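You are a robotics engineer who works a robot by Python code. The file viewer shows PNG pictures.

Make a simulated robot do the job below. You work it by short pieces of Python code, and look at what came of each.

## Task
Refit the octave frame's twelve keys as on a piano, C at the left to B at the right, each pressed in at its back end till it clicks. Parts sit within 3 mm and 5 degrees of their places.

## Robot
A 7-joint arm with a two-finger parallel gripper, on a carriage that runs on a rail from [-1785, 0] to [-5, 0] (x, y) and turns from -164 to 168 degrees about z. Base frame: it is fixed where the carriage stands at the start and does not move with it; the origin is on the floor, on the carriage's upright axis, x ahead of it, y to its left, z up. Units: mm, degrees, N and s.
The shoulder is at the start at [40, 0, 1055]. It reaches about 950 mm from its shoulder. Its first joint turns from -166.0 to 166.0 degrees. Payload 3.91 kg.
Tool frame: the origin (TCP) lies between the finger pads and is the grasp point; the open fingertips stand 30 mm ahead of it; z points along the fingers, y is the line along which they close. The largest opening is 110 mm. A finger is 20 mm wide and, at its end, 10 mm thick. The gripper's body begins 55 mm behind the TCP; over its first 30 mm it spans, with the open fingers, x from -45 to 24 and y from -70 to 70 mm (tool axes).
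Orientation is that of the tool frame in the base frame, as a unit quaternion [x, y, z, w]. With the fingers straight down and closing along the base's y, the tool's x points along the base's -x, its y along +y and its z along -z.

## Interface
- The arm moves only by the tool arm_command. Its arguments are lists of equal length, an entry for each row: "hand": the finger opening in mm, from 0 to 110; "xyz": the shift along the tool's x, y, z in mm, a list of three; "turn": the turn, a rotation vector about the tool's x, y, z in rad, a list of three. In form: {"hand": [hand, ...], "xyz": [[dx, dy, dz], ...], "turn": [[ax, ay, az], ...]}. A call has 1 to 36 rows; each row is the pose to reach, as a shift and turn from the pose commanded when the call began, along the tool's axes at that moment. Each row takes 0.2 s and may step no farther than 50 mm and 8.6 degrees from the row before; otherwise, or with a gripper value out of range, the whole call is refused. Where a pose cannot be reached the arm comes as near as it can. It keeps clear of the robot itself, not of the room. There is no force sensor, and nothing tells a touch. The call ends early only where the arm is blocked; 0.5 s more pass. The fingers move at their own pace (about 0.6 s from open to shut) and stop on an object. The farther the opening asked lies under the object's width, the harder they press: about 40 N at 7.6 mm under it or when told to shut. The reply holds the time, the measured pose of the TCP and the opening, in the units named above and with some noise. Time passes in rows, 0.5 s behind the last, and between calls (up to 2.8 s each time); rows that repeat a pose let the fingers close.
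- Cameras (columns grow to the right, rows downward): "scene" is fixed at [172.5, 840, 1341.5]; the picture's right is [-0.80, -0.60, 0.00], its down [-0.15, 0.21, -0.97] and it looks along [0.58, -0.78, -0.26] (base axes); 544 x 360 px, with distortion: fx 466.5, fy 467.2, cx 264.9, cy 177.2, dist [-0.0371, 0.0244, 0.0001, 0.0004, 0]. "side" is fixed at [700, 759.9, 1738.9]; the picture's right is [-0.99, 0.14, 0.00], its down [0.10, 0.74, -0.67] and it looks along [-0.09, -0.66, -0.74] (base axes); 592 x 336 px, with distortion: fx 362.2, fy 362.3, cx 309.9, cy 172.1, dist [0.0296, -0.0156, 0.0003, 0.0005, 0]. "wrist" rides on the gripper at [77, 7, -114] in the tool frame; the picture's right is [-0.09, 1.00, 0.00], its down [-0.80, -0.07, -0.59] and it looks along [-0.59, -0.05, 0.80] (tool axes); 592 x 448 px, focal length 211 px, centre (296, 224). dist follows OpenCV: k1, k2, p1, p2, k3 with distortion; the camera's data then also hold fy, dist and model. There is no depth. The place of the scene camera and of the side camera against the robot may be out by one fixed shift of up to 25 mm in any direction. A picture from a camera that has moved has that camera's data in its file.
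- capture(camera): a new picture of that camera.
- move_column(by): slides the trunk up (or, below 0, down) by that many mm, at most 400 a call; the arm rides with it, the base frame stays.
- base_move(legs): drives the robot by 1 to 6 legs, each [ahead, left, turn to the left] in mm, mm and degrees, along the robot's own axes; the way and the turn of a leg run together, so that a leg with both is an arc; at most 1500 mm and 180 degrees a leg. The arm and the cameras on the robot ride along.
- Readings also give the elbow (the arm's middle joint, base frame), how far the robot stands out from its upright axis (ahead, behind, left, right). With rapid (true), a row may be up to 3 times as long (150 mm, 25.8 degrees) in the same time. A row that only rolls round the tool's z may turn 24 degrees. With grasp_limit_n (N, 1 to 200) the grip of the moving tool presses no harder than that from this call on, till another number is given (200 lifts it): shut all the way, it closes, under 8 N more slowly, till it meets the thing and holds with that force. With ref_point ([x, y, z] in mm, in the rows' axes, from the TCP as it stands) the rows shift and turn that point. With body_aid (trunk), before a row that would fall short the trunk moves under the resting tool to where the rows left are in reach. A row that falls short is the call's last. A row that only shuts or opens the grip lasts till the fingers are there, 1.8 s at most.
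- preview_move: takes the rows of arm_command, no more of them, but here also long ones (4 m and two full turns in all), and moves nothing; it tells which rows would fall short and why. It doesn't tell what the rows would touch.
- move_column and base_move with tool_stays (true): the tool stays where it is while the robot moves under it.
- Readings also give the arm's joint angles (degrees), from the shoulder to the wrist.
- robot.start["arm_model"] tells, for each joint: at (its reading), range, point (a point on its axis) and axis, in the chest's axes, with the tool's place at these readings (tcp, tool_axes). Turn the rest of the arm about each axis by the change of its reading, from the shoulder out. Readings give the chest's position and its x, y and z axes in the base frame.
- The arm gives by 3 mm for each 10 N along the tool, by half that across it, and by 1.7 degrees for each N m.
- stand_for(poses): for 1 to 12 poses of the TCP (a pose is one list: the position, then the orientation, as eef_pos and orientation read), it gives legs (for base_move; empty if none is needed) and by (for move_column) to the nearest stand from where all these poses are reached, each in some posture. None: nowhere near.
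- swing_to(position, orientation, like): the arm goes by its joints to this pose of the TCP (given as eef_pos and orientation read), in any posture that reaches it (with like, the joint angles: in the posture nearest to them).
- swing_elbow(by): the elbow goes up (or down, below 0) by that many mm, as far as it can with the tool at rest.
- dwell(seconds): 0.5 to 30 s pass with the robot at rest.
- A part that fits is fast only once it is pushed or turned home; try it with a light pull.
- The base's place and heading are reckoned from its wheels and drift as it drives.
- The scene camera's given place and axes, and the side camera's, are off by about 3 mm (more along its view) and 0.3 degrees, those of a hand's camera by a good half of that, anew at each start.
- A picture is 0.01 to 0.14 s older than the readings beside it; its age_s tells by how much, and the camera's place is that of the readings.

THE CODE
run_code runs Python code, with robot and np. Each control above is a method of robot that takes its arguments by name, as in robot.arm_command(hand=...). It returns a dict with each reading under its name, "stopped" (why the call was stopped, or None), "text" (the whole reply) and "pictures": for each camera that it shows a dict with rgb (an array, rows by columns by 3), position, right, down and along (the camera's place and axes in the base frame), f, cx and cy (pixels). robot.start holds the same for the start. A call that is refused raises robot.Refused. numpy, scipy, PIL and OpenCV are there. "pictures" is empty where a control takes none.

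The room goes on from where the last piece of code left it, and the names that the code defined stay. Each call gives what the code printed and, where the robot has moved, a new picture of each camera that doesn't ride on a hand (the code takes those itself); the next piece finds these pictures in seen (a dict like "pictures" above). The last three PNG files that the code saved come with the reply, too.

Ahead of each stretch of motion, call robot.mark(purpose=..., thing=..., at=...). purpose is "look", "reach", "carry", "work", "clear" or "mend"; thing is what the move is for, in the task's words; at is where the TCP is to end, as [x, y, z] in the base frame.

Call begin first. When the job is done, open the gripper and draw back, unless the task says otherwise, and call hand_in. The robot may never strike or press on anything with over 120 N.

Request:
begin()

```text
The code runs in /workdir/runs/start0.
time_s: 0.0
eef_pos: [432.6, -85.8, 1287.0]
orientation: [-0.001, 1.0, 0.0, -0.001]
width: 110.2
joint angles: [16.9, 1.0, 4.6, 85.7, -0.1, 93.3, -12.3]
elbow: [83.7, -10.5, 1435.6]
trunk travel left (down, up): [-500.0, 90.0]
robot x, y, heading: [0.0, -2.2, -0.2]
stands out: [478.0, 1994.0, 242.0, 209.0]
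chest position: [-0.3, 0.4, 1055.0]
chest axes: [[1.0, 0.0, 0.0], [0.0, 1.0, 0.0], [0.0, 0.0, 1.0]]
at 0 s; pictures: scene, side
```

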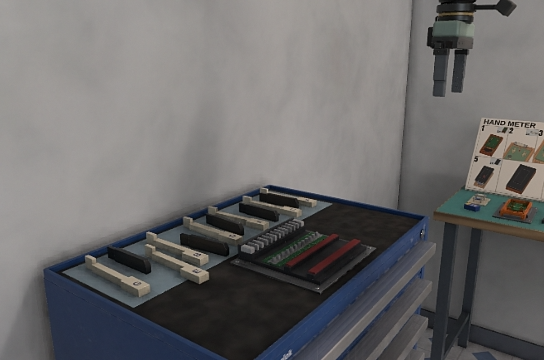

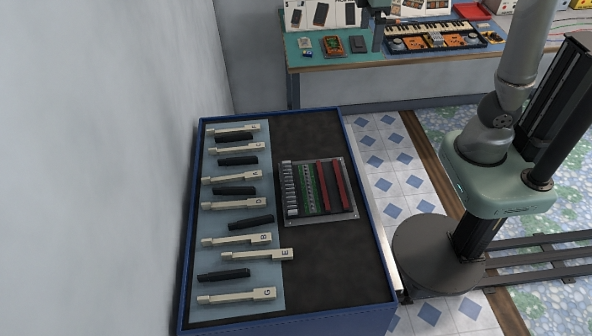

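```python
from PIL import Image
import cv2, os
print(os.getcwd())
for k,v in robot.start.items():
    if k not in('pictures',): print(k, v)
for k,p in robot.start['pictures'].items():
    print(k,{a:b for a,b in p.items() if a!='rgb'})
def save(rgb,name,box=None,s=1):
    im=Image.fromarray(rgb)
    if box: im=im.crop(box)
    im=im.resize((int(im.width*s),int(im.height*s)),Image.BICUBIC)
    im.save(name)
P=robot.start['pictures']
save(P['scene']['rgb'],'a.png',(40,170,400,340),4)
save(P['side']['rgb'],'b.png',(170,100,410,336),5)
r=robot.capture(camera='wrist')
w=r['pictures']['wrist']
print({a:b for a,b in w.items() if a!='rgb'})
save(w['rgb'],'c.png',None,2)
```

```text
/workdir/runs/start0
stopped None
text time_s: 0.0
eef_pos: [432.6, -85.8, 1287.0]
orientation: [-0.001, 1.0, 0.0, -0.001]
width: 110.2
joint angles: [16.9, 1.0, 4.6, 85.7, -0.1, 93.3, -12.3]
elbow: [83.7, -10.5, 1435.6]
trunk travel left (down, up): [-500.0, 90.0]
robot x, y, heading: [0.0, -2.2, -0.2]
stands out: [478.0, 1994.0, 242.0, 209.0]
chest position: [-0.3, 0.4, 1055.0]
chest axes: [[1.0, 0.0, 0.0], [0.0, 1.0, 0.0], [0.0, 0.0, 1.0]]
time_s 0.0
eef_pos [432.6, -85.8, 1287.0]
orientation [-0.001, 1.0, 0.0, -0.001]
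width 110.2
joint angles [16.9, 1.0, 4.6, 85.7, -0.1, 93.3, -12.3]
elbow [83.7, -10.5, 1435.6]
trunk travel left (down, up) [-500.0, 90.0]
robot x, y, heading [0.0, -2.2, -0.2]
stands out [478.0, 1994.0, 242.0, 209.0]
chest position [-0.3, 0.4, 1055.0]
chest axes [[1.0, 0.0, 0.0], [0.0, 1.0, 0.0], [0.0, 0.0, 1.0]]
arm_model {'at': [16.87, 1.0, 4.55, 85.65, -0.08, 93.34, -12.31], 'range': [[-164.0, 164.0], [-84.0, 118.0], [-147.0, 147.0], [2.0, 147.0], [-164.0, 164.0], [-115.0, 115.0], [-172.0, 172.0]], 'point': [[40.0, 0.0, -160.0], [40.0, 0.0, 0.0], [41.9, -0.6, 114.0], [83.3, -10.0, 379.3], [193.5, -34.1, 423.7], [432.2, -86.3, 438.0], [432.2, -86.3, 368.0]], 'axis': [[0.0, 0.0, -1.0], [0.2901, 0.957, 0.0], [0.0168, -0.0051, 0.9998], [0.2133, 0.977, 0.0014], [0.9753, -0.213, 0.0584], [0.2134, 0.977, -0.0001], [0.0001, -0.0001, -1.0]], 'slides': [False, False, False, False, False, False, False], 'tcp': [432.2, -86.3, 233.0], 'tool_axes': [[-1.0, 0.0001, -0.0001], [0.0001, 1.0, -0.0001], [0.0001, -0.0001, -1.0]]}
scene {'position': array([ 172.5,  840. , 1341.5]), 'right': array([-0.802 , -0.5974,  0.    ]), 'down': array([-0.1535,  0.2061, -0.9664]), 'along': array([ 0.5773, -0.775 , -0.2569]), 'f': 466.5, 'cx': 264.9, 'cy': 177.2, 'fy': 467.2, 'dist': array([-0.0371,  0.0244,  0.0001,  0.0004,  0.    ]), 'model': 'radial', 'age_s': 0.074}
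wrist {'position': array([ 355.5,  -80.5, 1401.9]), 'right': array([8.990e-02, 9.959e-01, 1.000e-04]), 'down': array([ 0.8016, -0.0724,  0.5933]), 'along': array([ 0.591 , -0.0532, -0.805 ]), 'f': 210.9, 'cx': 296.0, 'cy': 224.0, 'age_s': 0.025}
side {'position': array([ 700. ,  759.9, 1738.9]), 'right': array([-0.9908,  0.135 ,  0.    ]), 'down': array([ 0.1005,  0.7375, -0.6679]), 'along': array([-0.0901, -0.6618, -0.7443]), 'f': 362.2, 'cx': 309.9, 'cy': 172.1, 'fy': 362.3, 'dist': array([ 0.0296, -0.0156,  0.0003,  0.0005,  0.    ]), 'model': 'radial', 'age_s': 0.113}
{'position': array([ 355.5,  -80.5, 1401.9]), 'right': array([8.990e-02, 9.959e-01, 1.000e-04]), 'down': array([ 0.8016, -0.0724,  0.5933]), 'along': array([ 0.591 , -0.0532, -0.805 ]), 'f': 210.9, 'cx': 296.0, 'cy': 224.0, 'age_s': 0.025}
at 0 s; pictures: a.png, b.png, c.png
```

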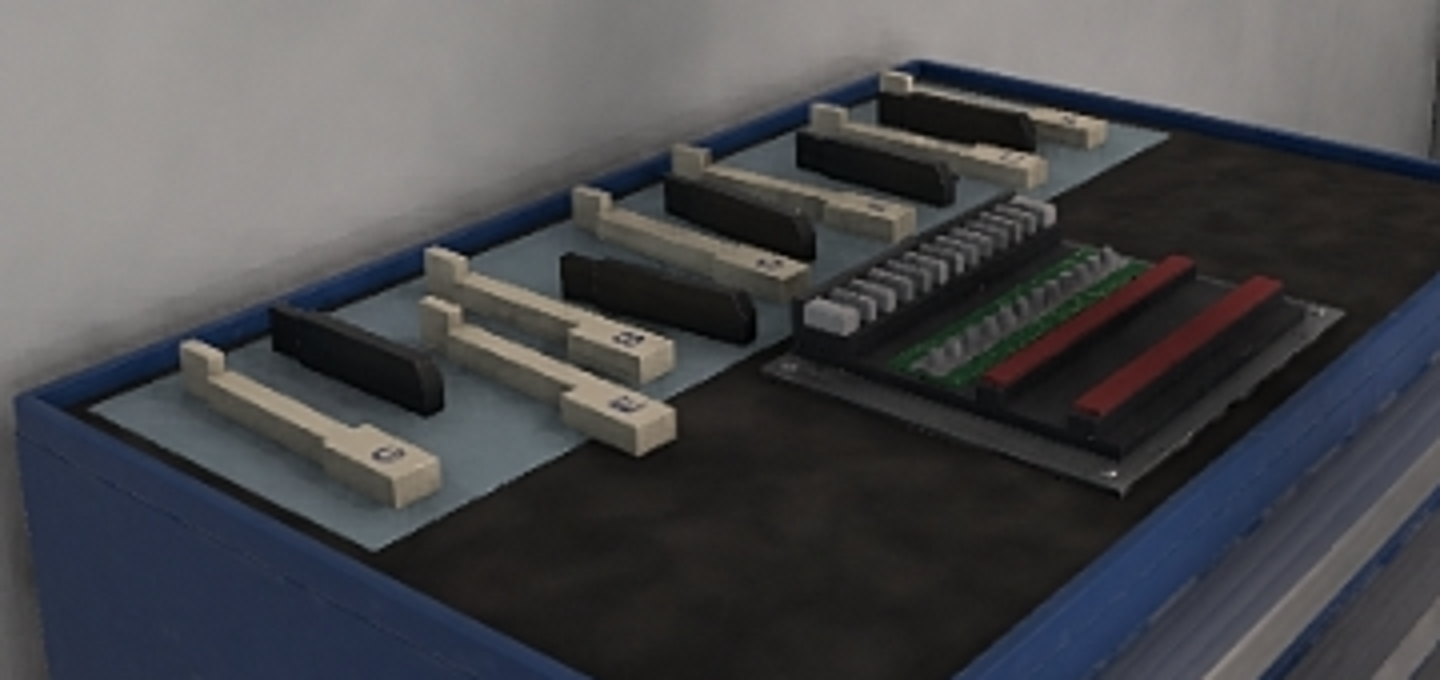

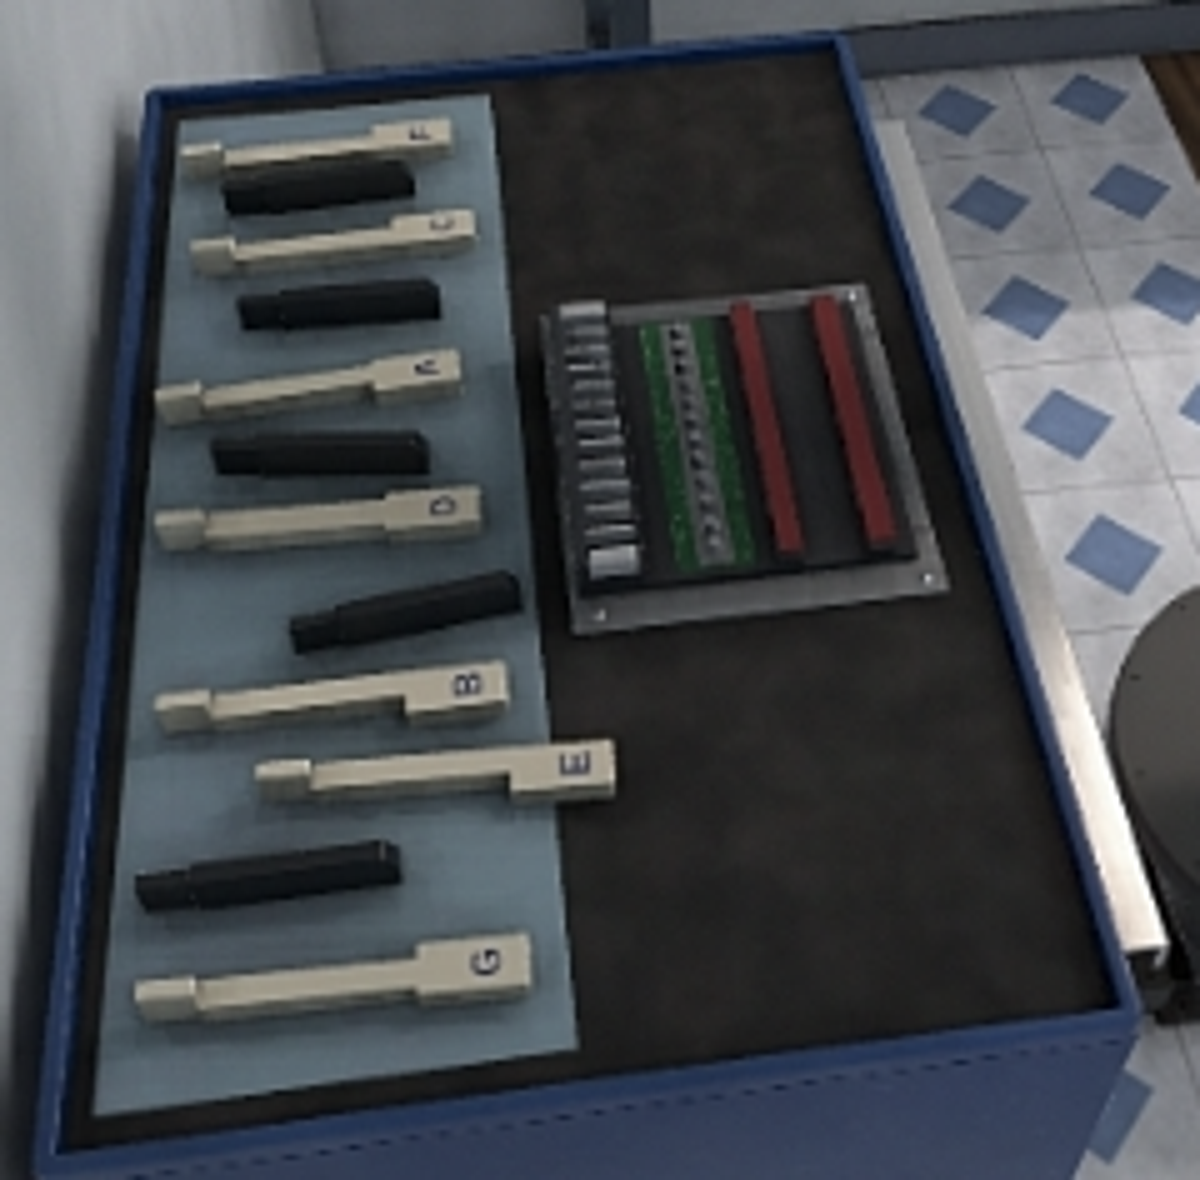

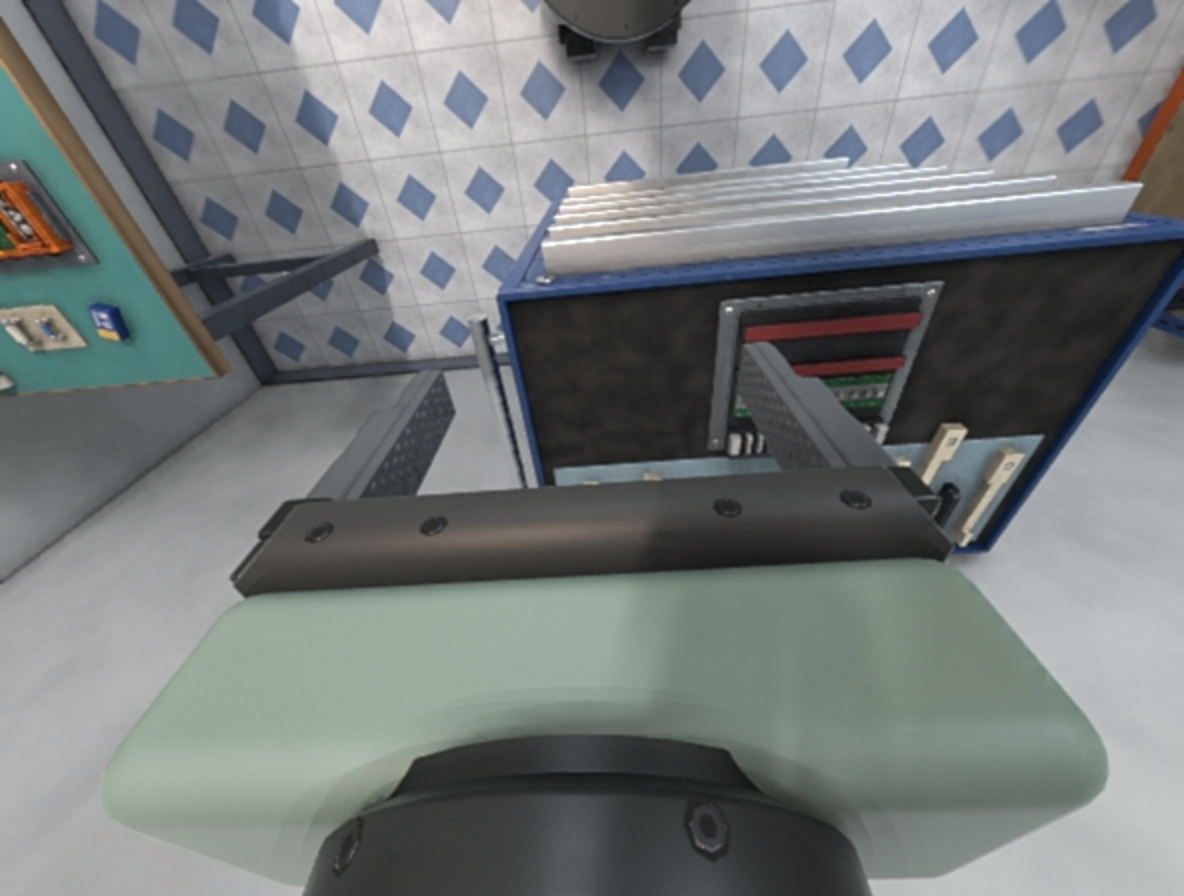

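```python
from scipy.spatial.transform import Rotation as Rot
from scipy.optimize import least_squares
def cap(cam,n=6):
    ps=[robot.capture(camera=cam)['pictures'][cam] for i in range(n)]
    p=dict(ps[0])
    p['rgb']=np.clip(np.mean([q['rgb'].astype(float) for q in ps],0)+.5,0,255).astype(np.uint8)
    for k in('position','right','down','along'):
        p[k]=np.mean([q[k] for q in ps],0)
    p['spread']=np.std([q['position'] for q in ps],0)
    return p
def KD(p):
    K=np.array([[p['f'],0,p['cx']],[0,p.get('fy',p['f']),p['cy']],[0,0,1.]])
    return K,np.array(p.get('dist',np.zeros(5)),float)
def Rc(p):
    M=np.array([p['right'],p['down'],p['along']],float)
    u,s,vt=np.linalg.svd(M); return u@vt
def proj(p,X):
    X=np.atleast_2d(np.array(X,float)); K,D=KD(p)
    c=(X-p['position'])@Rc(p).T
    return cv2.projectPoints(c,np.zeros(3),np.zeros(3),K,D)[0][:,0]
def ray(p,uv):
    K,D=KD(p)
    n=cv2.undistortPoints(np.array(uv,float).reshape(-1,1,2),K,D)[:,0]
    d=np.c_[n,np.ones(len(n))]@Rc(p)
    return d/np.linalg.norm(d,axis=1)[:,None]
def onz(p,uv,z):
    d=ray(p,uv); t=(z-p['position'][2])/d[:,2]
    return p['position']+d*t[:,None]
def tri(obs):
    A=np.zeros((3,3));b=np.zeros(3)
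    for p,uv in obs:
        d=ray(p,uv)[0]; M=np.eye(3)-np.outer(d,d); A+=M;b+=M@p['position']
    X=np.linalg.solve(A,b)
    return X,[np.round(proj(p,X)[0]-uv,1) for p,uv in obs]
np.set_printoptions(precision=2,suppress=True,linewidth=160)
S0=cap('scene',12);D0=cap('side',12);W0=cap('wrist',12)
print(W0['position'],W0['spread'])
def zoom(p,name,box,s,gamma=1.0,grid=10):
    from PIL import ImageDraw
    a=p['rgb'] if isinstance(p,dict) else p
    a=(255*(a/255.)**gamma).astype(np.uint8)
    im=Image.fromarray(a).crop(box); im=im.resize((im.width*s,im.height*s),Image.LANCZOS)
    d=ImageDraw.Draw(im)
    if grid:
        for u in range((box[0]//grid+1)*grid,box[2],grid):
            x=(u-box[0]+.5)*s; d.line([(x,0),(x,8)],fill=(255,255,0)); d.text((x+2,8),str(u),fill=(255,255,0))
        for v in range((box[1]//grid+1)*grid,box[3],grid):
            y=(v-box[1]+.5)*s; d.line([(0,y),(8,y)],fill=(255,255,0)); d.text((10,y-5),str(v),fill=(255,255,0))
    im.save(name)
zoom(S0,'a.png',(220,205,385,305),9,0.6)
zoom(D0,'b.png',(265,145,370,235),12,0.6)
zoom(W0,'c.png',(340,130,530,280),8,0.7)
```

```text
[ 355.5  -80.5 1401.9] [0. 0. 0.]
at 0 s; pictures: a.png, b.png, c.png
```

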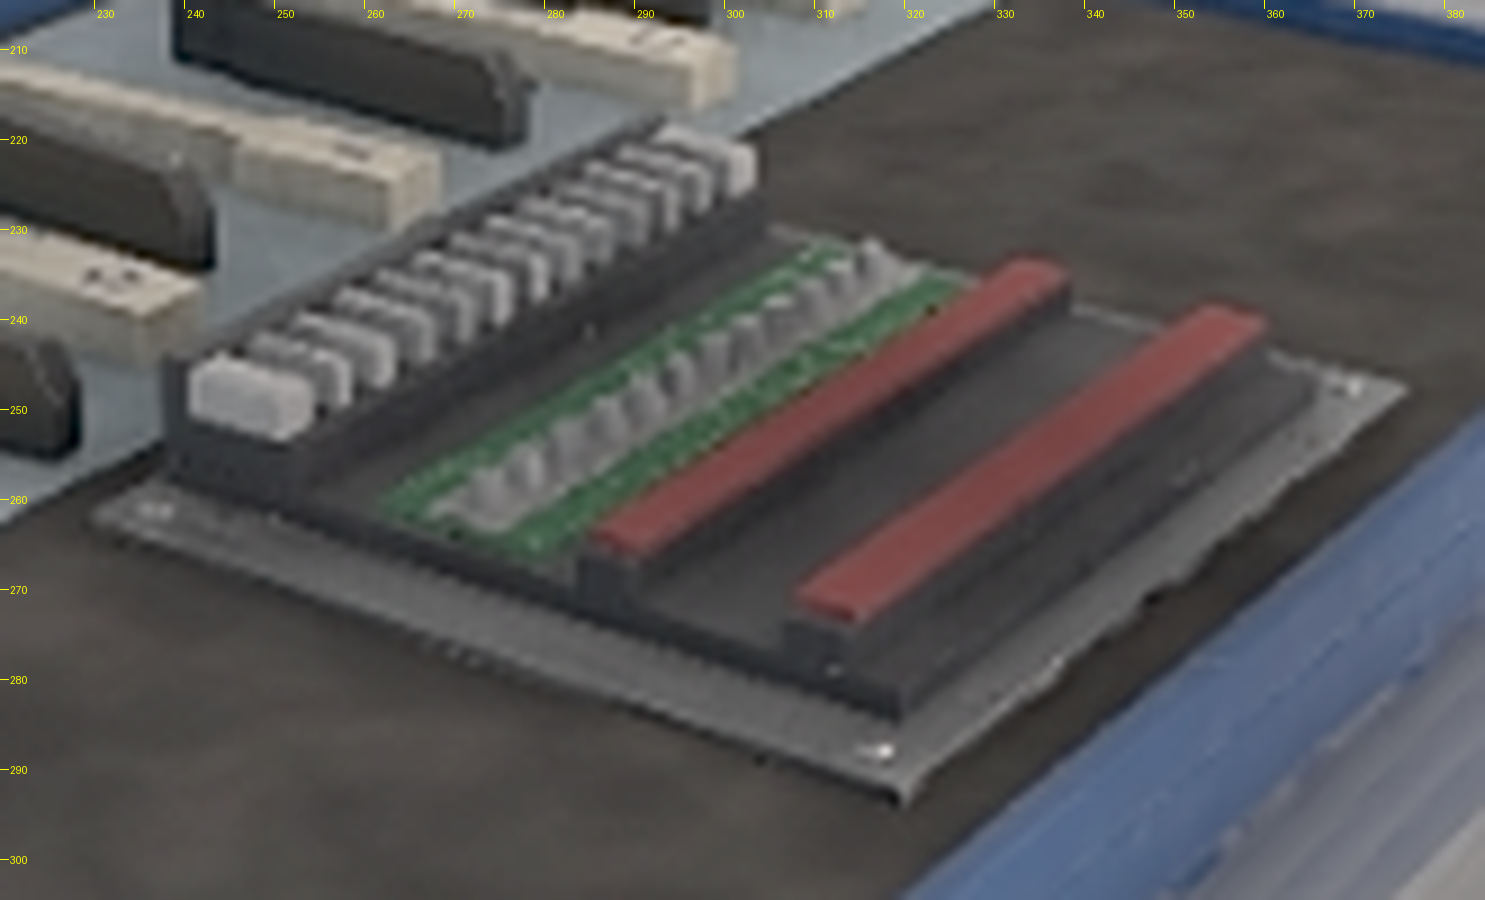

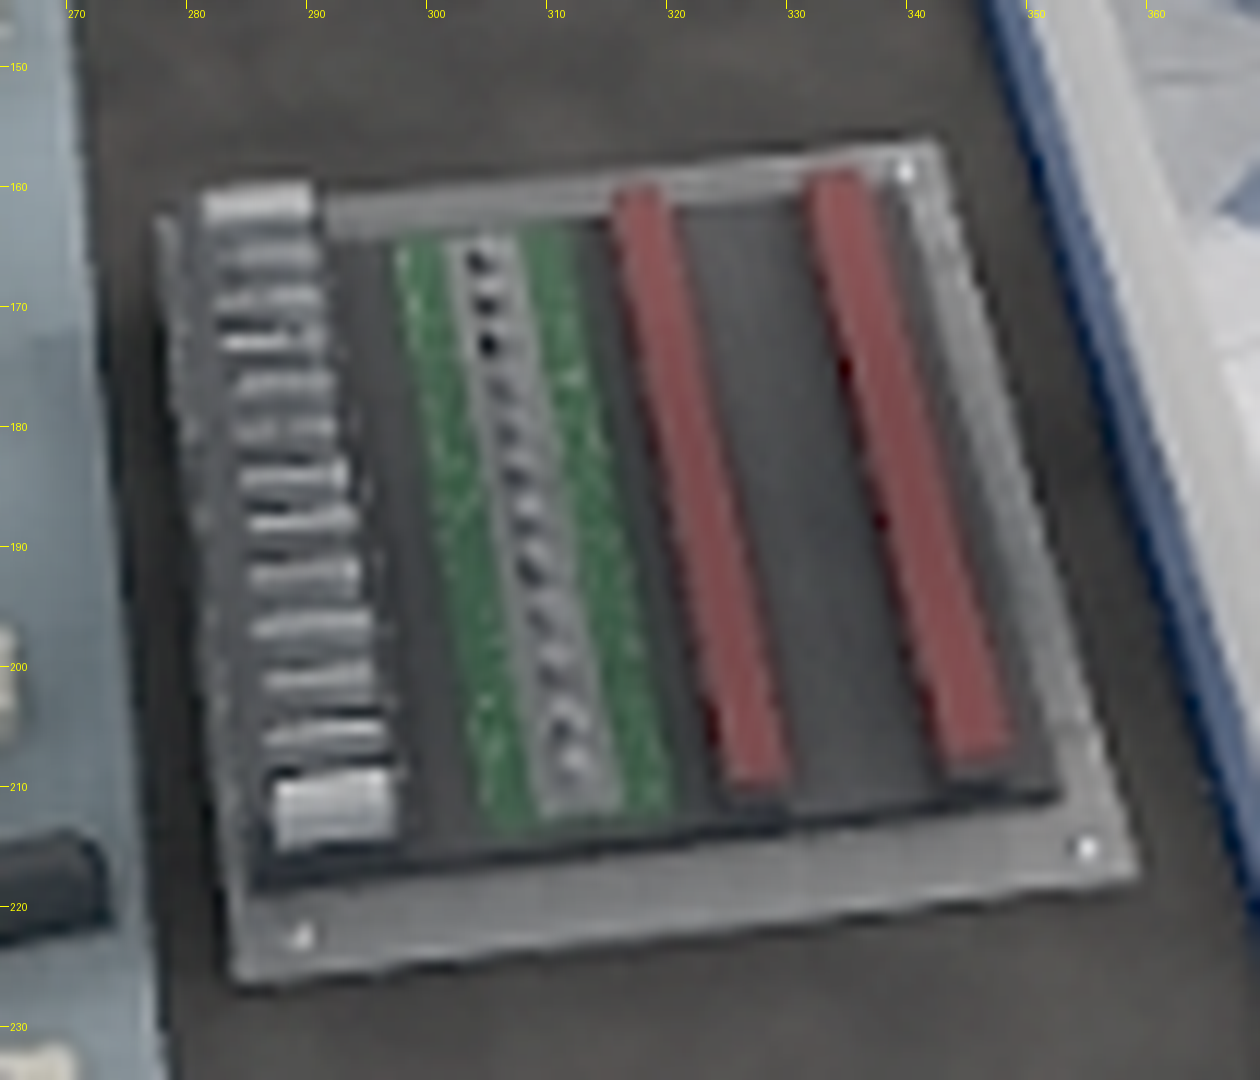

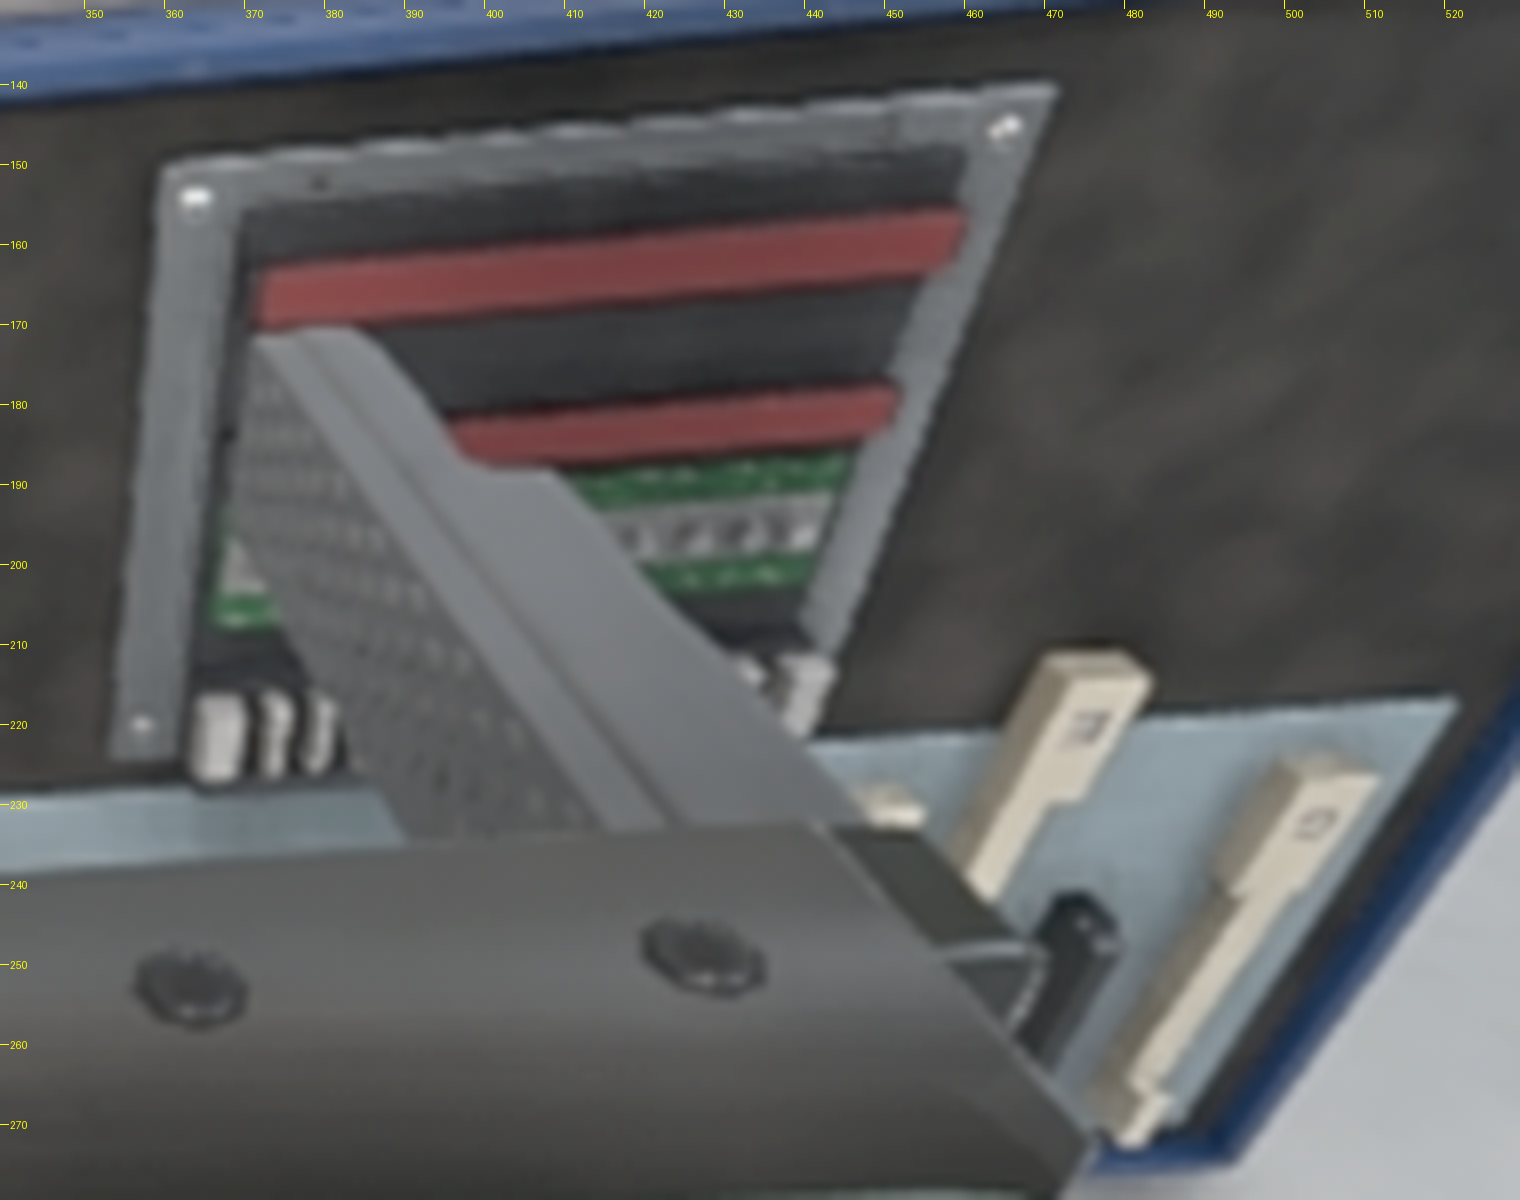

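```python
zoom(S0,'a.png',(50,215,220,320),9,0.7)
zoom(S0,'b.png',(170,175,340,275),9,0.7)
zoom(D0,'c.png',(185,110,305,320),7,0.7)
pts={'FLs':[(317.4,287.8),(355,215.1),(465,145.4)],
'FRs':[(369.7,247.3),(340,158.8),(364,154)],
'BLs':[(236.7,261.2),(289.6,222.5),None],
'FLc':[(320.3,292),(359.4,217.5),(471.7,140.3)],
'FRc':[(376,247.4),(342.3,156.2),(359.6,150)],
'mat':[(133.5,307.3),(285.3,309.5),(522,216.5)],
'G':[(136.8,283.3),(267,292),(503.8,232.5)],
'E':[(196.2,271.2),(284.7,252.5),(475.2,220.2)],
}
for k,v in pts.items():
    X,e=tri([(S0,v[0]),(D0,v[1])]); print(k,X,e, None if v[2] is None else proj(W0,X)[0]-v[2])
```

```text
FLs [512.61 241.7  974.36] [array([-0.3,  0.2]), array([ 0.1, -0.2])] [-0.73  2.72]
FRs [512.84  40.42 975.07] [array([-0.1,  0.1]), array([ 0.1, -0.1])] [-2.04  3.38]
BLs [681.26 242.93 975.06] [array([ 0.1, -0.1]), array([-0. ,  0.1])] None
FLc [502.75 249.61 973.37] [array([-0.4,  0.3]), array([ 0.1, -0.3])] [-1.66  2.21]
FRc [503.97  29.88 973.67] [array([-0.,  0.]), array([ 0., -0.])] [-2.68  3.27]
mat [710.81 454.66 968.48] [array([-1.1,  0.7]), array([ 0.3, -0.9])] [-1.38  3.09]
G [746.62 417.89 982.42] [array([-0.7,  0.4]), array([ 0.2, -0.6])] [-1.1   2.61]
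E [700.44 328.58 982.55] [array([-0.4,  0.3]), array([ 0.1, -0.4])] [-1.28  3.02]
at 0 s; pictures: a.png, b.png, c.png
```

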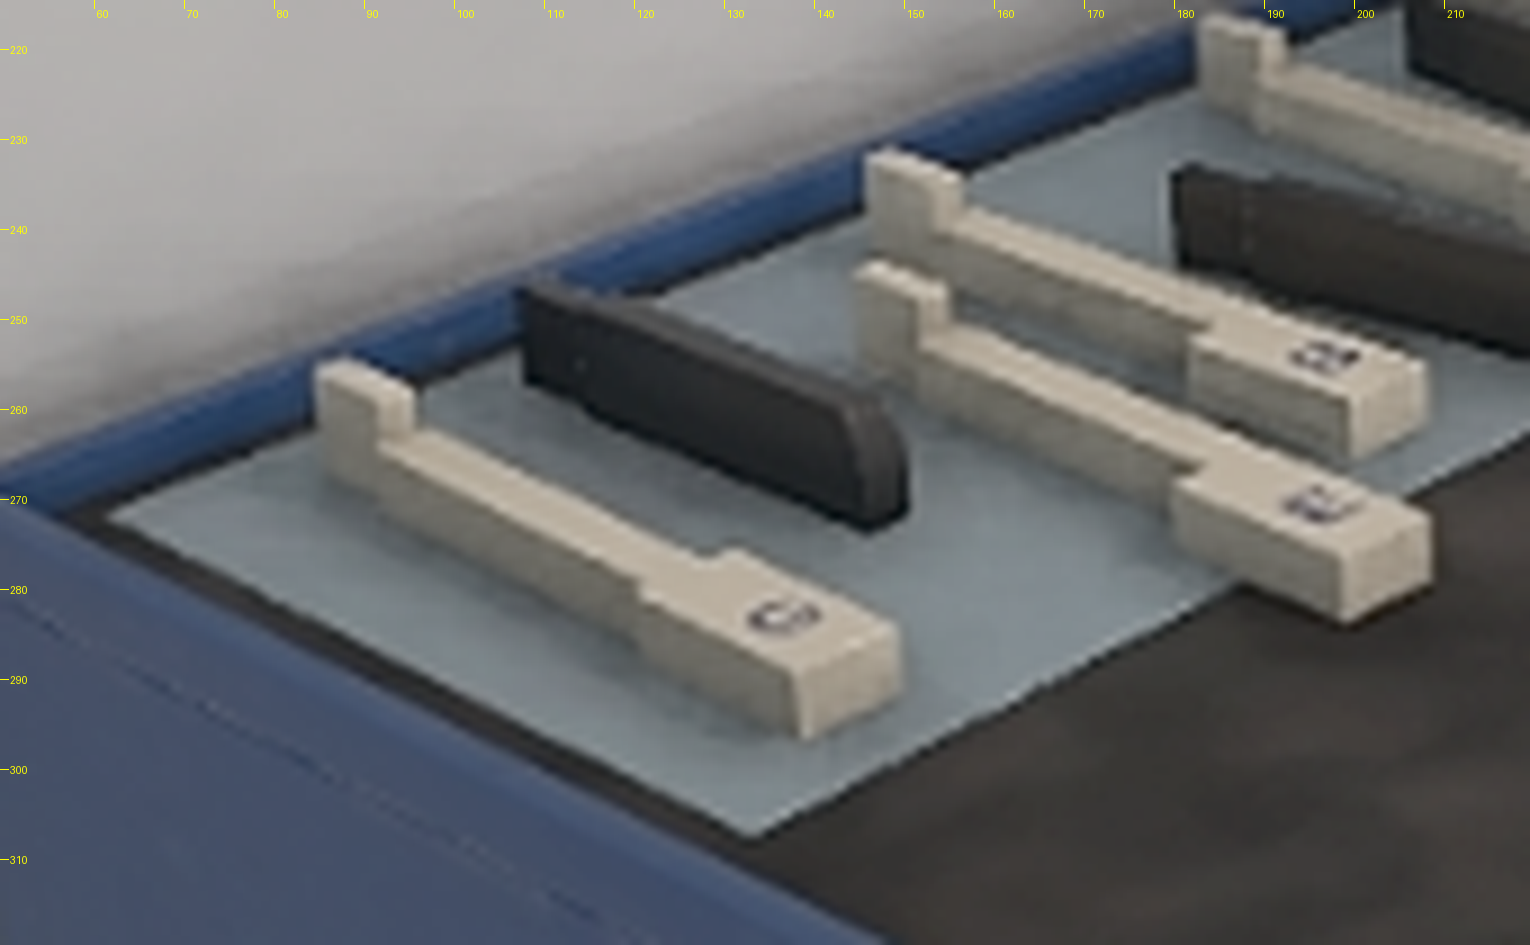

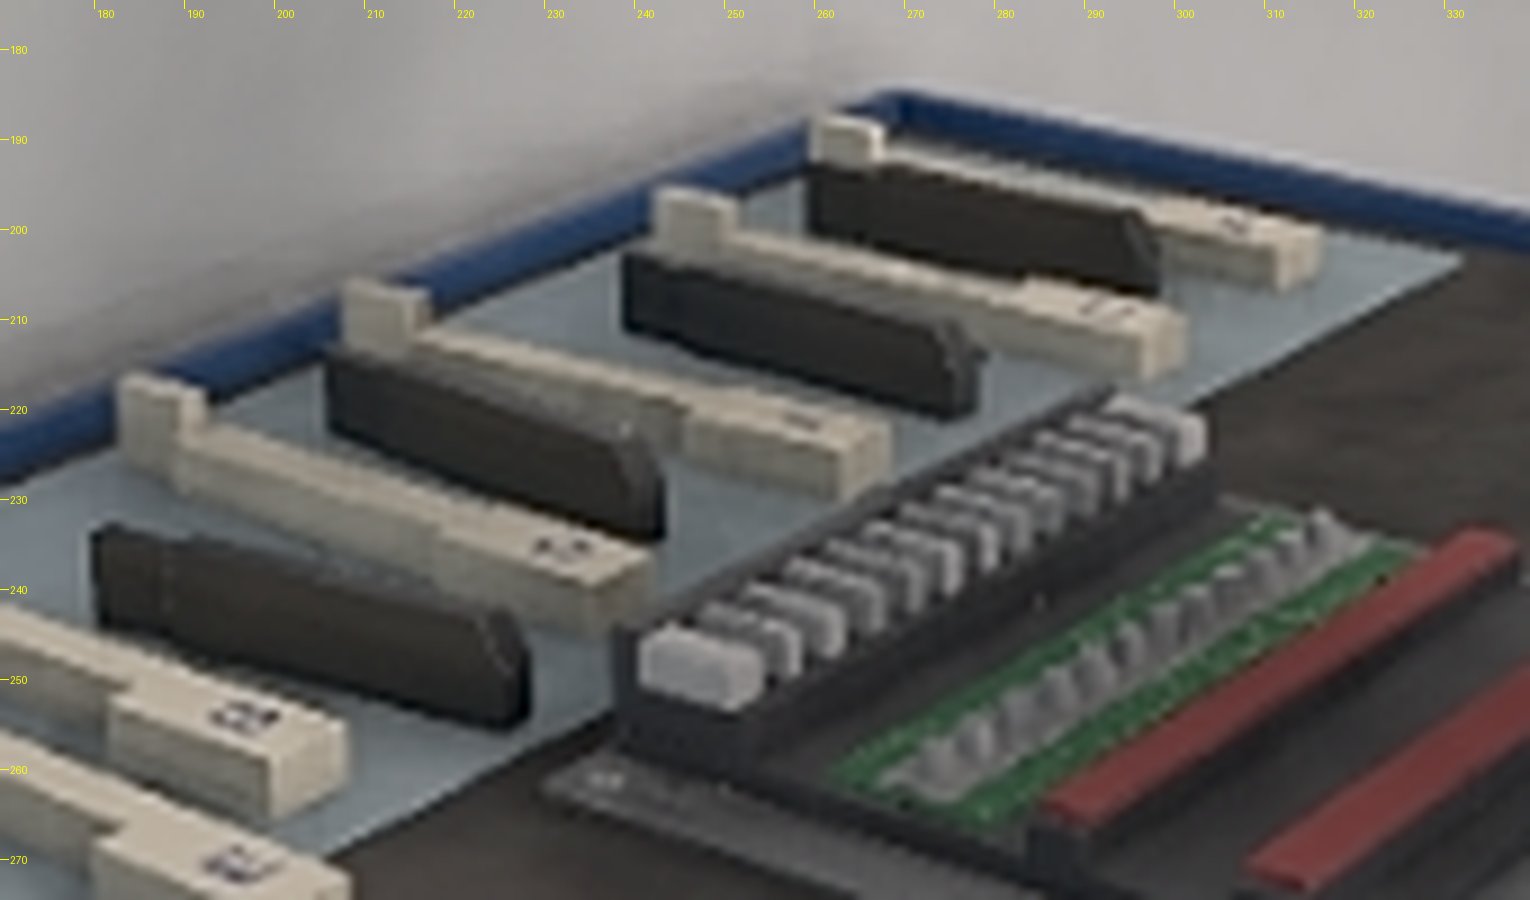

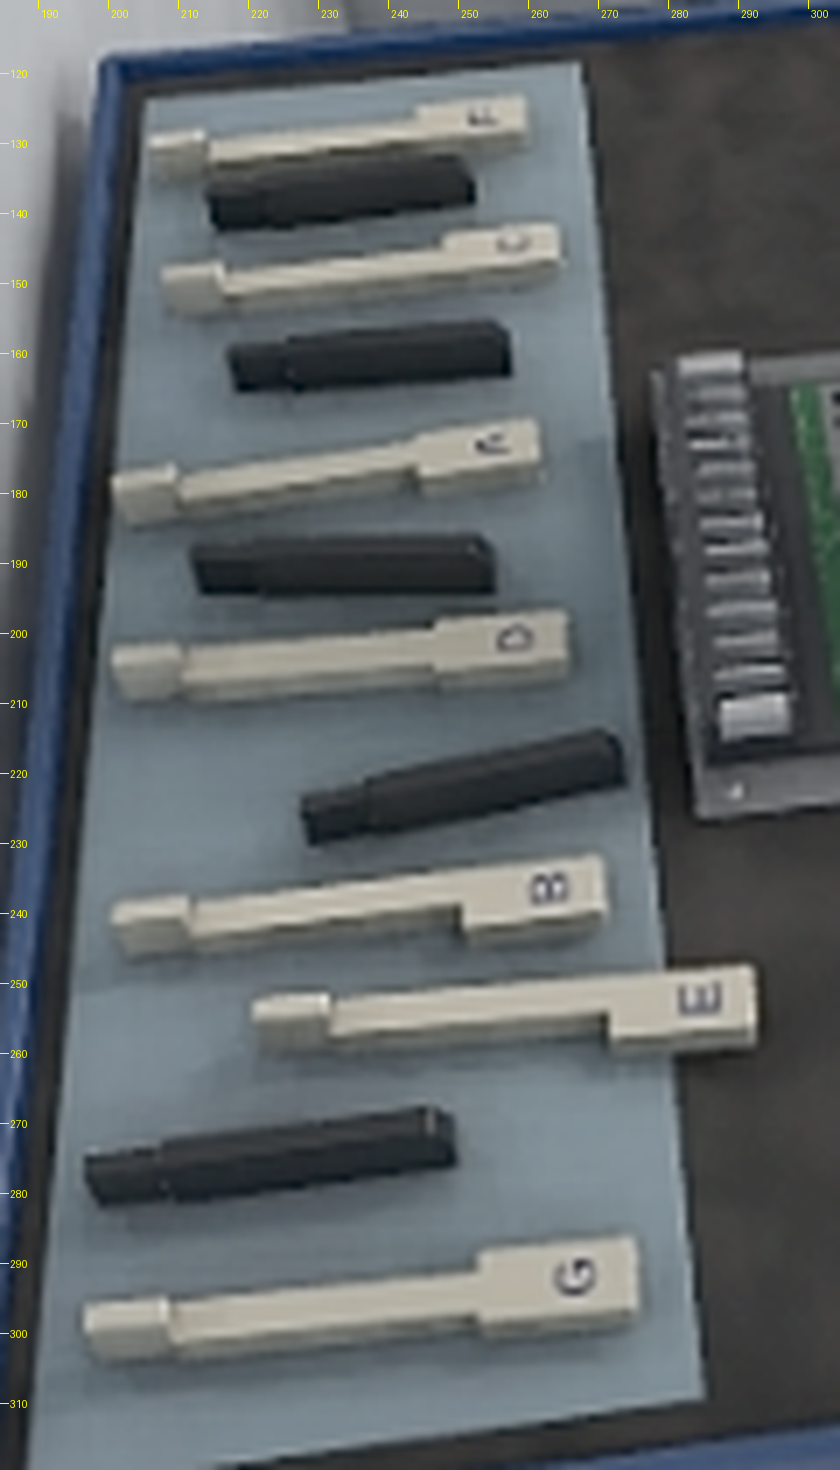

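```python
T={'G ftl':[(137.3,289.2),(275.5,296.5)],'G ftr':[(149.3,283.8),(275,286.2)],'G fbl':[(138.7,296.6),(275.7,299)],
'G bkl':[(84.6,255.5),(196.3,299.3)],'G bkr':[(88.5,254.3),(197,295.5)],'G bfl':[(91.5,259.3),(207.7,298.5)],'G bfr':[(95.3,257.9),(208.3,295)],
'G hbl':[(120.7,279.7),(252.7,298.3)],'G hbr':[(131.3,275.5),(253,288.2)],
'K1 bkl':[(107.5,246.8),(196.5,277.5)],'K1 fbl':[(146,273.8),(249.7,276)],'K1 ftl':[(142.3,259.7),(246,271)],
'cab bR':[(268.7,184.5),(199.7,117.7)],'mat fr':[(332,203.2),(267.5,118.3)],
'red1 fl':[(314.5,272.2),(348.5,207)],'red1 fr':[(360.2,240.3),(336,158.3)],'red2 fl':[(290,265),(330,209)],'red2 fr':[(338.3,235),(319.2,159.7)],
'tooth0 bl':[(240.7,246),(287.2,211.8)],'tooth12 fr':[(303.3,220.5),(290.2,159.7)],'tooth0 fl':[(251,249),(297.2,211)],
'base fl':[(319.5,280.7),(352.5,210.2)]}
for k,v in T.items():
    X,e=tri([(S0,v[0]),(D0,v[1])]); print(k,X,e)
# wall-floor line from wrist
print(onz(W0,[(140,187),(230,181)],0),onz(W0,[(140,191),(230,185)],0))
AM=robot.start['arm_model']
q0=np.array(AM['at']);PT=np.array(AM['point']);AX=np.array(AM['axis']);AX/=np.linalg.norm(AX,axis=1)[:,None]
RNG=np.array(AM['range'])
def fk(q,chest=np.array([0,0,1055.]),head=0):
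    R=np.eye(3);t=np.zeros(3);pts=[]
    for i in range(7):
        pts.append(R@PT[i]+t)
        Ri=Rot.from_rotvec(AX[i]*np.radians(q[i]-q0[i])).as_matrix()
        t=t+R@(PT[i]-Ri@PT[i]);R=R@Ri
    H=Rot.from_euler('z',head,degrees=True).as_matrix()
    return H@(R@np.array(AM['tcp'])+t)+chest,H@R@np.array(AM['tool_axes']).T,np.array(pts)@H.T+chest
def Rtool(pitch,yaw=0,flip=True,roll=0):
    R=np.diag([-1.,1,-1])
    if flip: R=np.diag([1.,-1,-1])
    return Rot.from_euler('z',yaw,degrees=True).as_matrix()@Rot.from_euler('x',roll,degrees=True).as_matrix()@Rot.from_euler('y',-pitch,degrees=True).as_matrix()@R
def ik(p,R,qi,chest=np.array([0,0,1055.]),head=0,w=0.02):
    def f(q):
        a,b,_=fk(q,chest,head)
        return np.r_[a-p,200*Rot.from_matrix(b@R.T).as_rotvec(),w*(q-qi)*np.array([.2,.2,1,.2,.2,.2,.2])]
    s=least_squares(f,np.clip(qi,RNG[:,0]+.1,RNG[:,1]-.1),bounds=(RNG[:,0],RNG[:,1]))
    return s.x,np.linalg.norm(s.fun[:6])
print(Rtool(30))
for nm,p in {'G':(735,418,1005),'K1':(775,385,1015),'B':(745,290,1005),'D':(785,180,1005),'A':(785,85,1005),'F':(785,-165,1005),'frC':(600,220,1025),'frB':(600,60,1025)}.items():
    for pit in(20,30,40):
        q,e=ik(np.array(p),Rtool(pit),np.array([-10,50,0,60,0,40,-160.]),np.array([0,0,1130.]))
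        print(nm,pit,q.round(0),round(e,1))
```

```text
G ftl [729.15 430.67 983.09] [array([-0.7,  0.4]), array([ 0.2, -0.5])]
G ftr [728.54 407.3  982.77] [array([-0.7,  0.4]), array([ 0.2, -0.6])]
G fbl [729.43 429.65 969.22] [array([-1. ,  0.6]), array([ 0.2, -0.8])]
G bkl [894.25 416.72 990.33] [array([-0.6,  0.3]), array([ 0.2, -0.6])]
G bkr [893.53 408.88 990.22] [array([-0.5,  0.2]), array([ 0.2, -0.4])]
G bfl [870.72 418.18 990.01] [array([-0.7,  0.3]), array([ 0.2, -0.6])]
G bfr [869.83 410.92 990.34] [array([-0.6,  0.3]), array([ 0.2, -0.5])]
G hbl [777.34 427.02 982.66] [array([-1. ,  0.6]), array([ 0.3, -0.9])]
G hbr [776.4  405.39 982.31] [array([-0.5,  0.3]), array([ 0.1, -0.4])]
K1 bkl [897.84 366.13 988.75] [array([-0.7,  0.4]), array([ 0.2, -0.6])]
K1 fbl [784.34 368.94 968.47] [array([-0.5,  0.3]), array([ 0.2, -0.4])]
K1 ftl [789.54 369.82 994.54] [array([-0.2,  0.1]), array([ 0.1, -0.2])]
cab bR [ 931.05 -198.01  978.81] [array([ 0.3, -0.2]), array([-0.2,  0.3])]
mat fr [ 713.52 -175.52  970.9 ] [array([ 0.3, -0.3]), array([-0.2,  0.3])]
red1 fl [527.73 226.52 991.52] [array([-0.3,  0.2]), array([ 0.1, -0.2])]
red1 fr [528.    51.9  990.27] [array([ 0.1, -0.1]), array([-0. ,  0.1])]
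red2 fl [575.83 226.67 991.21] [array([-0.,  0.]), array([ 0., -0.])]
red2 fr [576.61  50.07 989.19] [array([ 0.2, -0.1]), array([-0.1,  0.1])]
tooth0 bl [684.77 226.43 998.49] [array([ 0.2, -0.1]), array([-0.1,  0.2])]
tooth12 fr [ 659.57   50.79 1001.94] [array([ 0.1, -0.1]), array([-0. ,  0.1])]
tooth0 fl [659.68 227.84 999.45] [array([ 0.1, -0.1]), array([-0. ,  0.1])]
base fl [516.69 229.26 980.22] [array([-0.5,  0.4]), array([ 0.2, -0.4])]
[[  947.38 -1278.99     0.  ]
 [  960.16  -610.62     0.  ]] [[  978.54 -1296.16     0.  ]
 [  990.91  -619.24     0.  ]]
[[ 0.87  0.    0.5 ]
 [ 0.   -1.    0.  ]
 [ 0.5   0.   -0.87]]
G 20 [ -34.   79.    1.   12.  -13.   71. -144.] 7.8
G 30 [ -35.   68.   -1.   36.  -20.   52. -135.] 0.0
G 40 [ -37.   63.   -2.   50.  -35.   39. -121.] 0.0
K1 20 [ -30.   79.    2.   12.  -12.   68. -148.] 20.1
K1 30 [ -31.   77.   -1.   17.  -17.   61. -144.] 0.0
K1 40 [ -33.   66.   -2.   43.  -30.   40. -129.] 0.0
B 20 [ -25.   60.   -0.   51.  -10.   52. -150.] 0.0
B 30 [ -26.   55.   -1.   63.  -20.   36. -141.] 0.0
B 40 [ -29.   52.   -3.   72.  -39.   24. -121.] 0.0
D 20 [ -15.   60.   -0.   50.   -6.   50. -162.] 0.0
D 30 [ -16.   55.   -1.   63.  -13.   34. -155.] 0.0
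D 40 [ -18.   52.   -3.   73.  -28.   19. -139.] 0.0
A 20 [  -7.   56.    0.   58.   -3.   46. -171.] 0.0
A 30 [  -8.   51.   -0.   70.   -7.   29. -167.] 0.0
A 40 [  -9.   49.   -2.   79.  -17.   13. -156.] 0.0
F 20 [  34.   69.   55.   52.  -54.   59. -172.] 0.0
F 30 [  34.   60.   40.   65.  -42.   37. -172.] 0.0
F 40 [  33.   55.   31.   74.  -36.   19. -172.] 0.0
frC 20 [ -25.   33.   -1.   98.  -15.   31. -144.] 0.0
frC 30 [ -28.   31.   -3.  105.  -35.   20. -124.] 0.0
frC 40 [-28.  31.  -1. 110. -82.  17. -76.] 0.0
frB 20 [  -7.   28.   -0.  107.   -6.   25. -168.] 0.0
frB 30 [  -9.   26.   -2.  114.  -17.   11. -157.] 0.0
frB 40 [ -20.   26.  -14.  120.    1.   -5. -172.] 0.0
at 0 s; pictures: none, as the robot has not moved
```

```python
# rough key poses from the side camera (back block top centre, head/front top centre)
rough={'G':((202.3,297.1),(275.3,291.4),990.3,983),'E':((226,253.3),(292.3,251.7),990.3,983),'B':((206,239.6),(271,235.8),990.3,983),
'D':((205.5,203),(265.6,200.6),990.3,983),'A':((205.2,177.6),(261.5,172.8),990.3,983),'C':((212,148.4),(264.3,144.3),990.3,983),'F':((209.8,129.3),(259.6,125.8),990.3,983),
'K1':((202,275.6),(246,269.5),990.3,995),'K2':((232,223.4),(270.5,215.3),990.3,995),'K3':((216.5,188),(252.5,187.3),990.3,995),'K4':((221.5,159.2),(255,156.5),990.3,995),'K5':((218,136.6),(250,132.8),990.3,995)}
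for k,(a,b,za,zb) in rough.items():
    A=onz(D0,[a],za)[0];B=onz(D0,[b],zb)[0];print(k,A,B,np.degrees(np.arctan2(A[1]-B[1],A[0]-B[0])).round(1))
r=robot.capture(camera='wrist');print({k:v for k,v in r.items() if k not in('pictures','text')})
for p,pit in [((590,150,1120),25),((735,418,1050),28),((735,418,1003),28),((535,115,1025),28)]:
    for q3 in(0,20):
        q,e=ik(np.array(p),Rtool(pit),np.array([-10,50,q3,60,0,40,-160.]));print(p,q.round(0),round(e,1))
print(robot.stand_for(poses=[[735,418,1003]+list(Rot.from_matrix(Rtool(28)).as_quat()),[535,115,1025]+list(Rot.from_matrix(Rtool(28)).as_quat())]))
```

```text
G [882.45 414.9  990.3 ] [729.22 420.47 983.  ] -2.1
E [835.1  317.41 990.3 ] [683.04 330.05 983.  ] -4.8
B [882.74 274.14 990.3 ] [729.67 280.19 983.  ] -2.3
D [890.08 163.83 990.3 ] [736.91 171.43 983.  ] -2.8
A [895.75  75.62 990.3 ] [743.01  72.11 983.  ] 1.3
C [882.34 -37.54 990.3 ] [729.29 -42.11 983.  ] 1.7
F [ 892.69 -124.15  990.3 ] [ 739.62 -128.7   983.  ] 1.7
K1 [886.23 365.56 990.3 ] [789.56 366.84 995.  ] -0.8
K2 [822.14 236.36 990.3 ] [726.69 228.44 995.  ] 4.7
K3 [863.92 117.07 990.3 ] [768.41 131.63 995.  ] -8.7
K4 [853.56  10.9  990.3 ] [757.87  17.63 995.  ] -4.0
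K5 [866.53 -87.03 990.3 ] [769.44 -85.99 995.  ] -0.6
{'stopped': None, 'taken': ''}
(590, 150, 1120) [ -18.   16.    0.   97.  -11.   44. -156.] 0.0
(590, 150, 1120) [  -2.   17.   19.   97.  -19.   45. -149.] 0.0
(735, 418, 1050) [ -35.   71.    0.   12.  -16.   74. -144.] 5.1
(735, 418, 1050) [ -33.   71.   19.   12.  -35.   74. -142.] 5.1
(735, 418, 1003) [ -35.   70.   -1.   21.  -16.   67. -142.] 0.0
(735, 418, 1003) [ -32.   70.   18.   21.  -36.   68. -138.] 0.0
(535, 115, 1025) [ -16.   13.   -0.  119.  -20.   22. -147.] 0.0
(535, 115, 1025) [   1.   13.   19.  119.  -30.   24. -138.] 0.0
{'stopped': None, 'text': 'legs: None\nby: None', 'legs': None, 'by': None, 'pictures': {}}
at 0 s; pictures: scene, side
```

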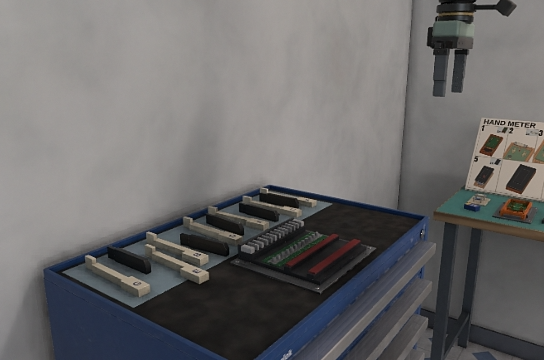

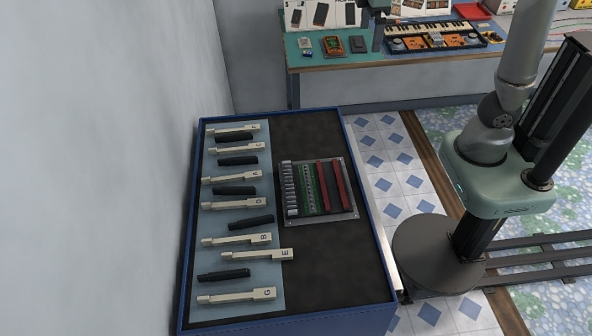

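```python
def Q(R): return [float(x) for x in Rot.from_matrix(R).as_quat()]
for p in [(735,418,1003),(785,366,1012),(770,279,1003),(535,115,1025),(775,-128,1003)]:
    for pit in (20,28,35,42,50):
        s=robot.stand_for(poses=[list(p)+Q(Rtool(pit))]); print(p,pit,s['legs'],s['by'])
CP=np.array(robot.start['eef_pos']);CR=Rot.from_quat(robot.start['orientation']).as_matrix()
def rows_for(poses,hands,P0=None,R0=None):
    P0=CP if P0 is None else P0;R0=CR if R0 is None else R0
    return dict(hand=[float(h) for h in hands],xyz=[[float(x) for x in R0.T@(np.array(p)-P0)] for p,R in poses],turn=[[float(x) for x in Rot.from_matrix(R0.T@R).as_rotvec()] for p,R in poses])
ps=[((510,30,1210),Rtool(12,-90)),((590,150,1120),Rtool(25)),((735,418,1050),Rtool(33)),((735,418,1003),Rtool(33))]
print(robot.preview_move(**rows_for(ps,[40]*4))['text'])
```

```text
(735, 418, 1003) 20 None None
(735, 418, 1003) 28 None None
(735, 418, 1003) 35 None None
(735, 418, 1003) 42 [] 0.0
(735, 418, 1003) 50 [] 0.0
(785, 366, 1012) 20 None None
(785, 366, 1012) 28 None None
(785, 366, 1012) 35 None None
(785, 366, 1012) 42 None None
(785, 366, 1012) 50 [] 0.0
(770, 279, 1003) 20 None None
(770, 279, 1003) 28 [] 0.0
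(770, 279, 1003) 35 [] 0.0
(770, 279, 1003) 42 [] 0.0
(770, 279, 1003) 50 [] 0.0
(535, 115, 1025) 20 [] 0.0
(535, 115, 1025) 28 [] 0.0
(535, 115, 1025) 35 [] 0.0
(535, 115, 1025) 42 [] 0.0
(535, 115, 1025) 50 [] 0.0
(775, -128, 1003) 20 [] 0.0
(775, -128, 1003) 28 [] 0.0
(775, -128, 1003) 35 [] 0.0
(775, -128, 1003) 42 [] 0.0
(775, -128, 1003) 50 [] 0.0
every row is in reach
at 0 s; pictures: scene, side
```

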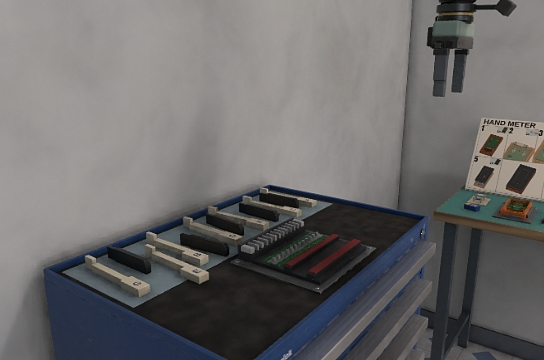

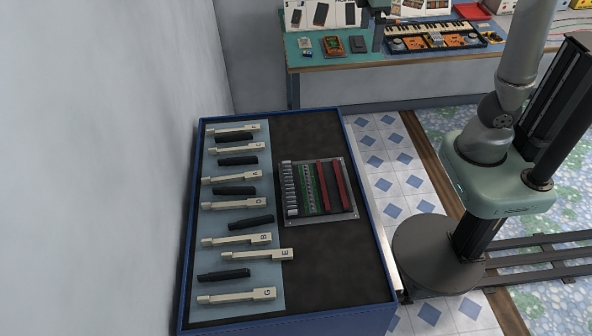

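```python
base=[((510,30,1210),Rtool(12,-90)),((590,150,1120),Rtool(25))]
def pv(extra):
    ps=base+extra
    return robot.preview_move(**rows_for(ps,[40]*len(ps)))['text'].replace('\n',' | ')[:400]
for nm,p,pits,pl in [('G',(735,418,1003),(25,28,30),(535,115,1025)),('K1',(790,366,1012),(35,38,41,44),(575,205,1035)),('B',(780,279,1003),(20,25),(575,62,1025)),('F',(785,-128,1003),(10,15,20),(575,150,1025)),('C',(780,-42,1003),(10,15,20),(575,215,1025)),('K5',(790,-86,1012),(10,15,20),(590,78,1035))]:
    for pit in pits:
        R=Rtool(pit);p=np.array(p);pl=np.array(pl)
        print(nm,pit,pv([(p+[-15,0,35],R),(p,R),(p+[-40,0,60],R),(pl+[0,0,30],R),(pl,R)]))
```

```text
G 25 would fall short: row 4 (row 4: the arm is stretched; short by 38.0 mm and 0.0 degrees; another posture of the arm reaches the last pose; with body_aid the robot looks for a place from which the rows are in reach)
G 28 every row is in reach
G 30 every row is in reach
K1 35 every row is in reach
K1 38 every row is in reach
K1 41 every row is in reach
K1 44 every row is in reach
B 20 every row is in reach
B 25 every row is in reach
F 10 would fall short: row 4 (row 4: joint 7 at its end (1 is at the shoulder); short by 25.0 mm and 0.0 degrees; another posture of the arm reaches the last pose; with body_aid the robot looks for a place from which the rows are in reach)
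F 15 every row is in reach
F 20 every row is in reach
C 10 every row is in reach
C 15 every row is in reach
C 20 every row is in reach
K5 10 every row is in reach
K5 15 every row is in reach
K5 20 every row is in reach
at 0 s; pictures: scene, side
```

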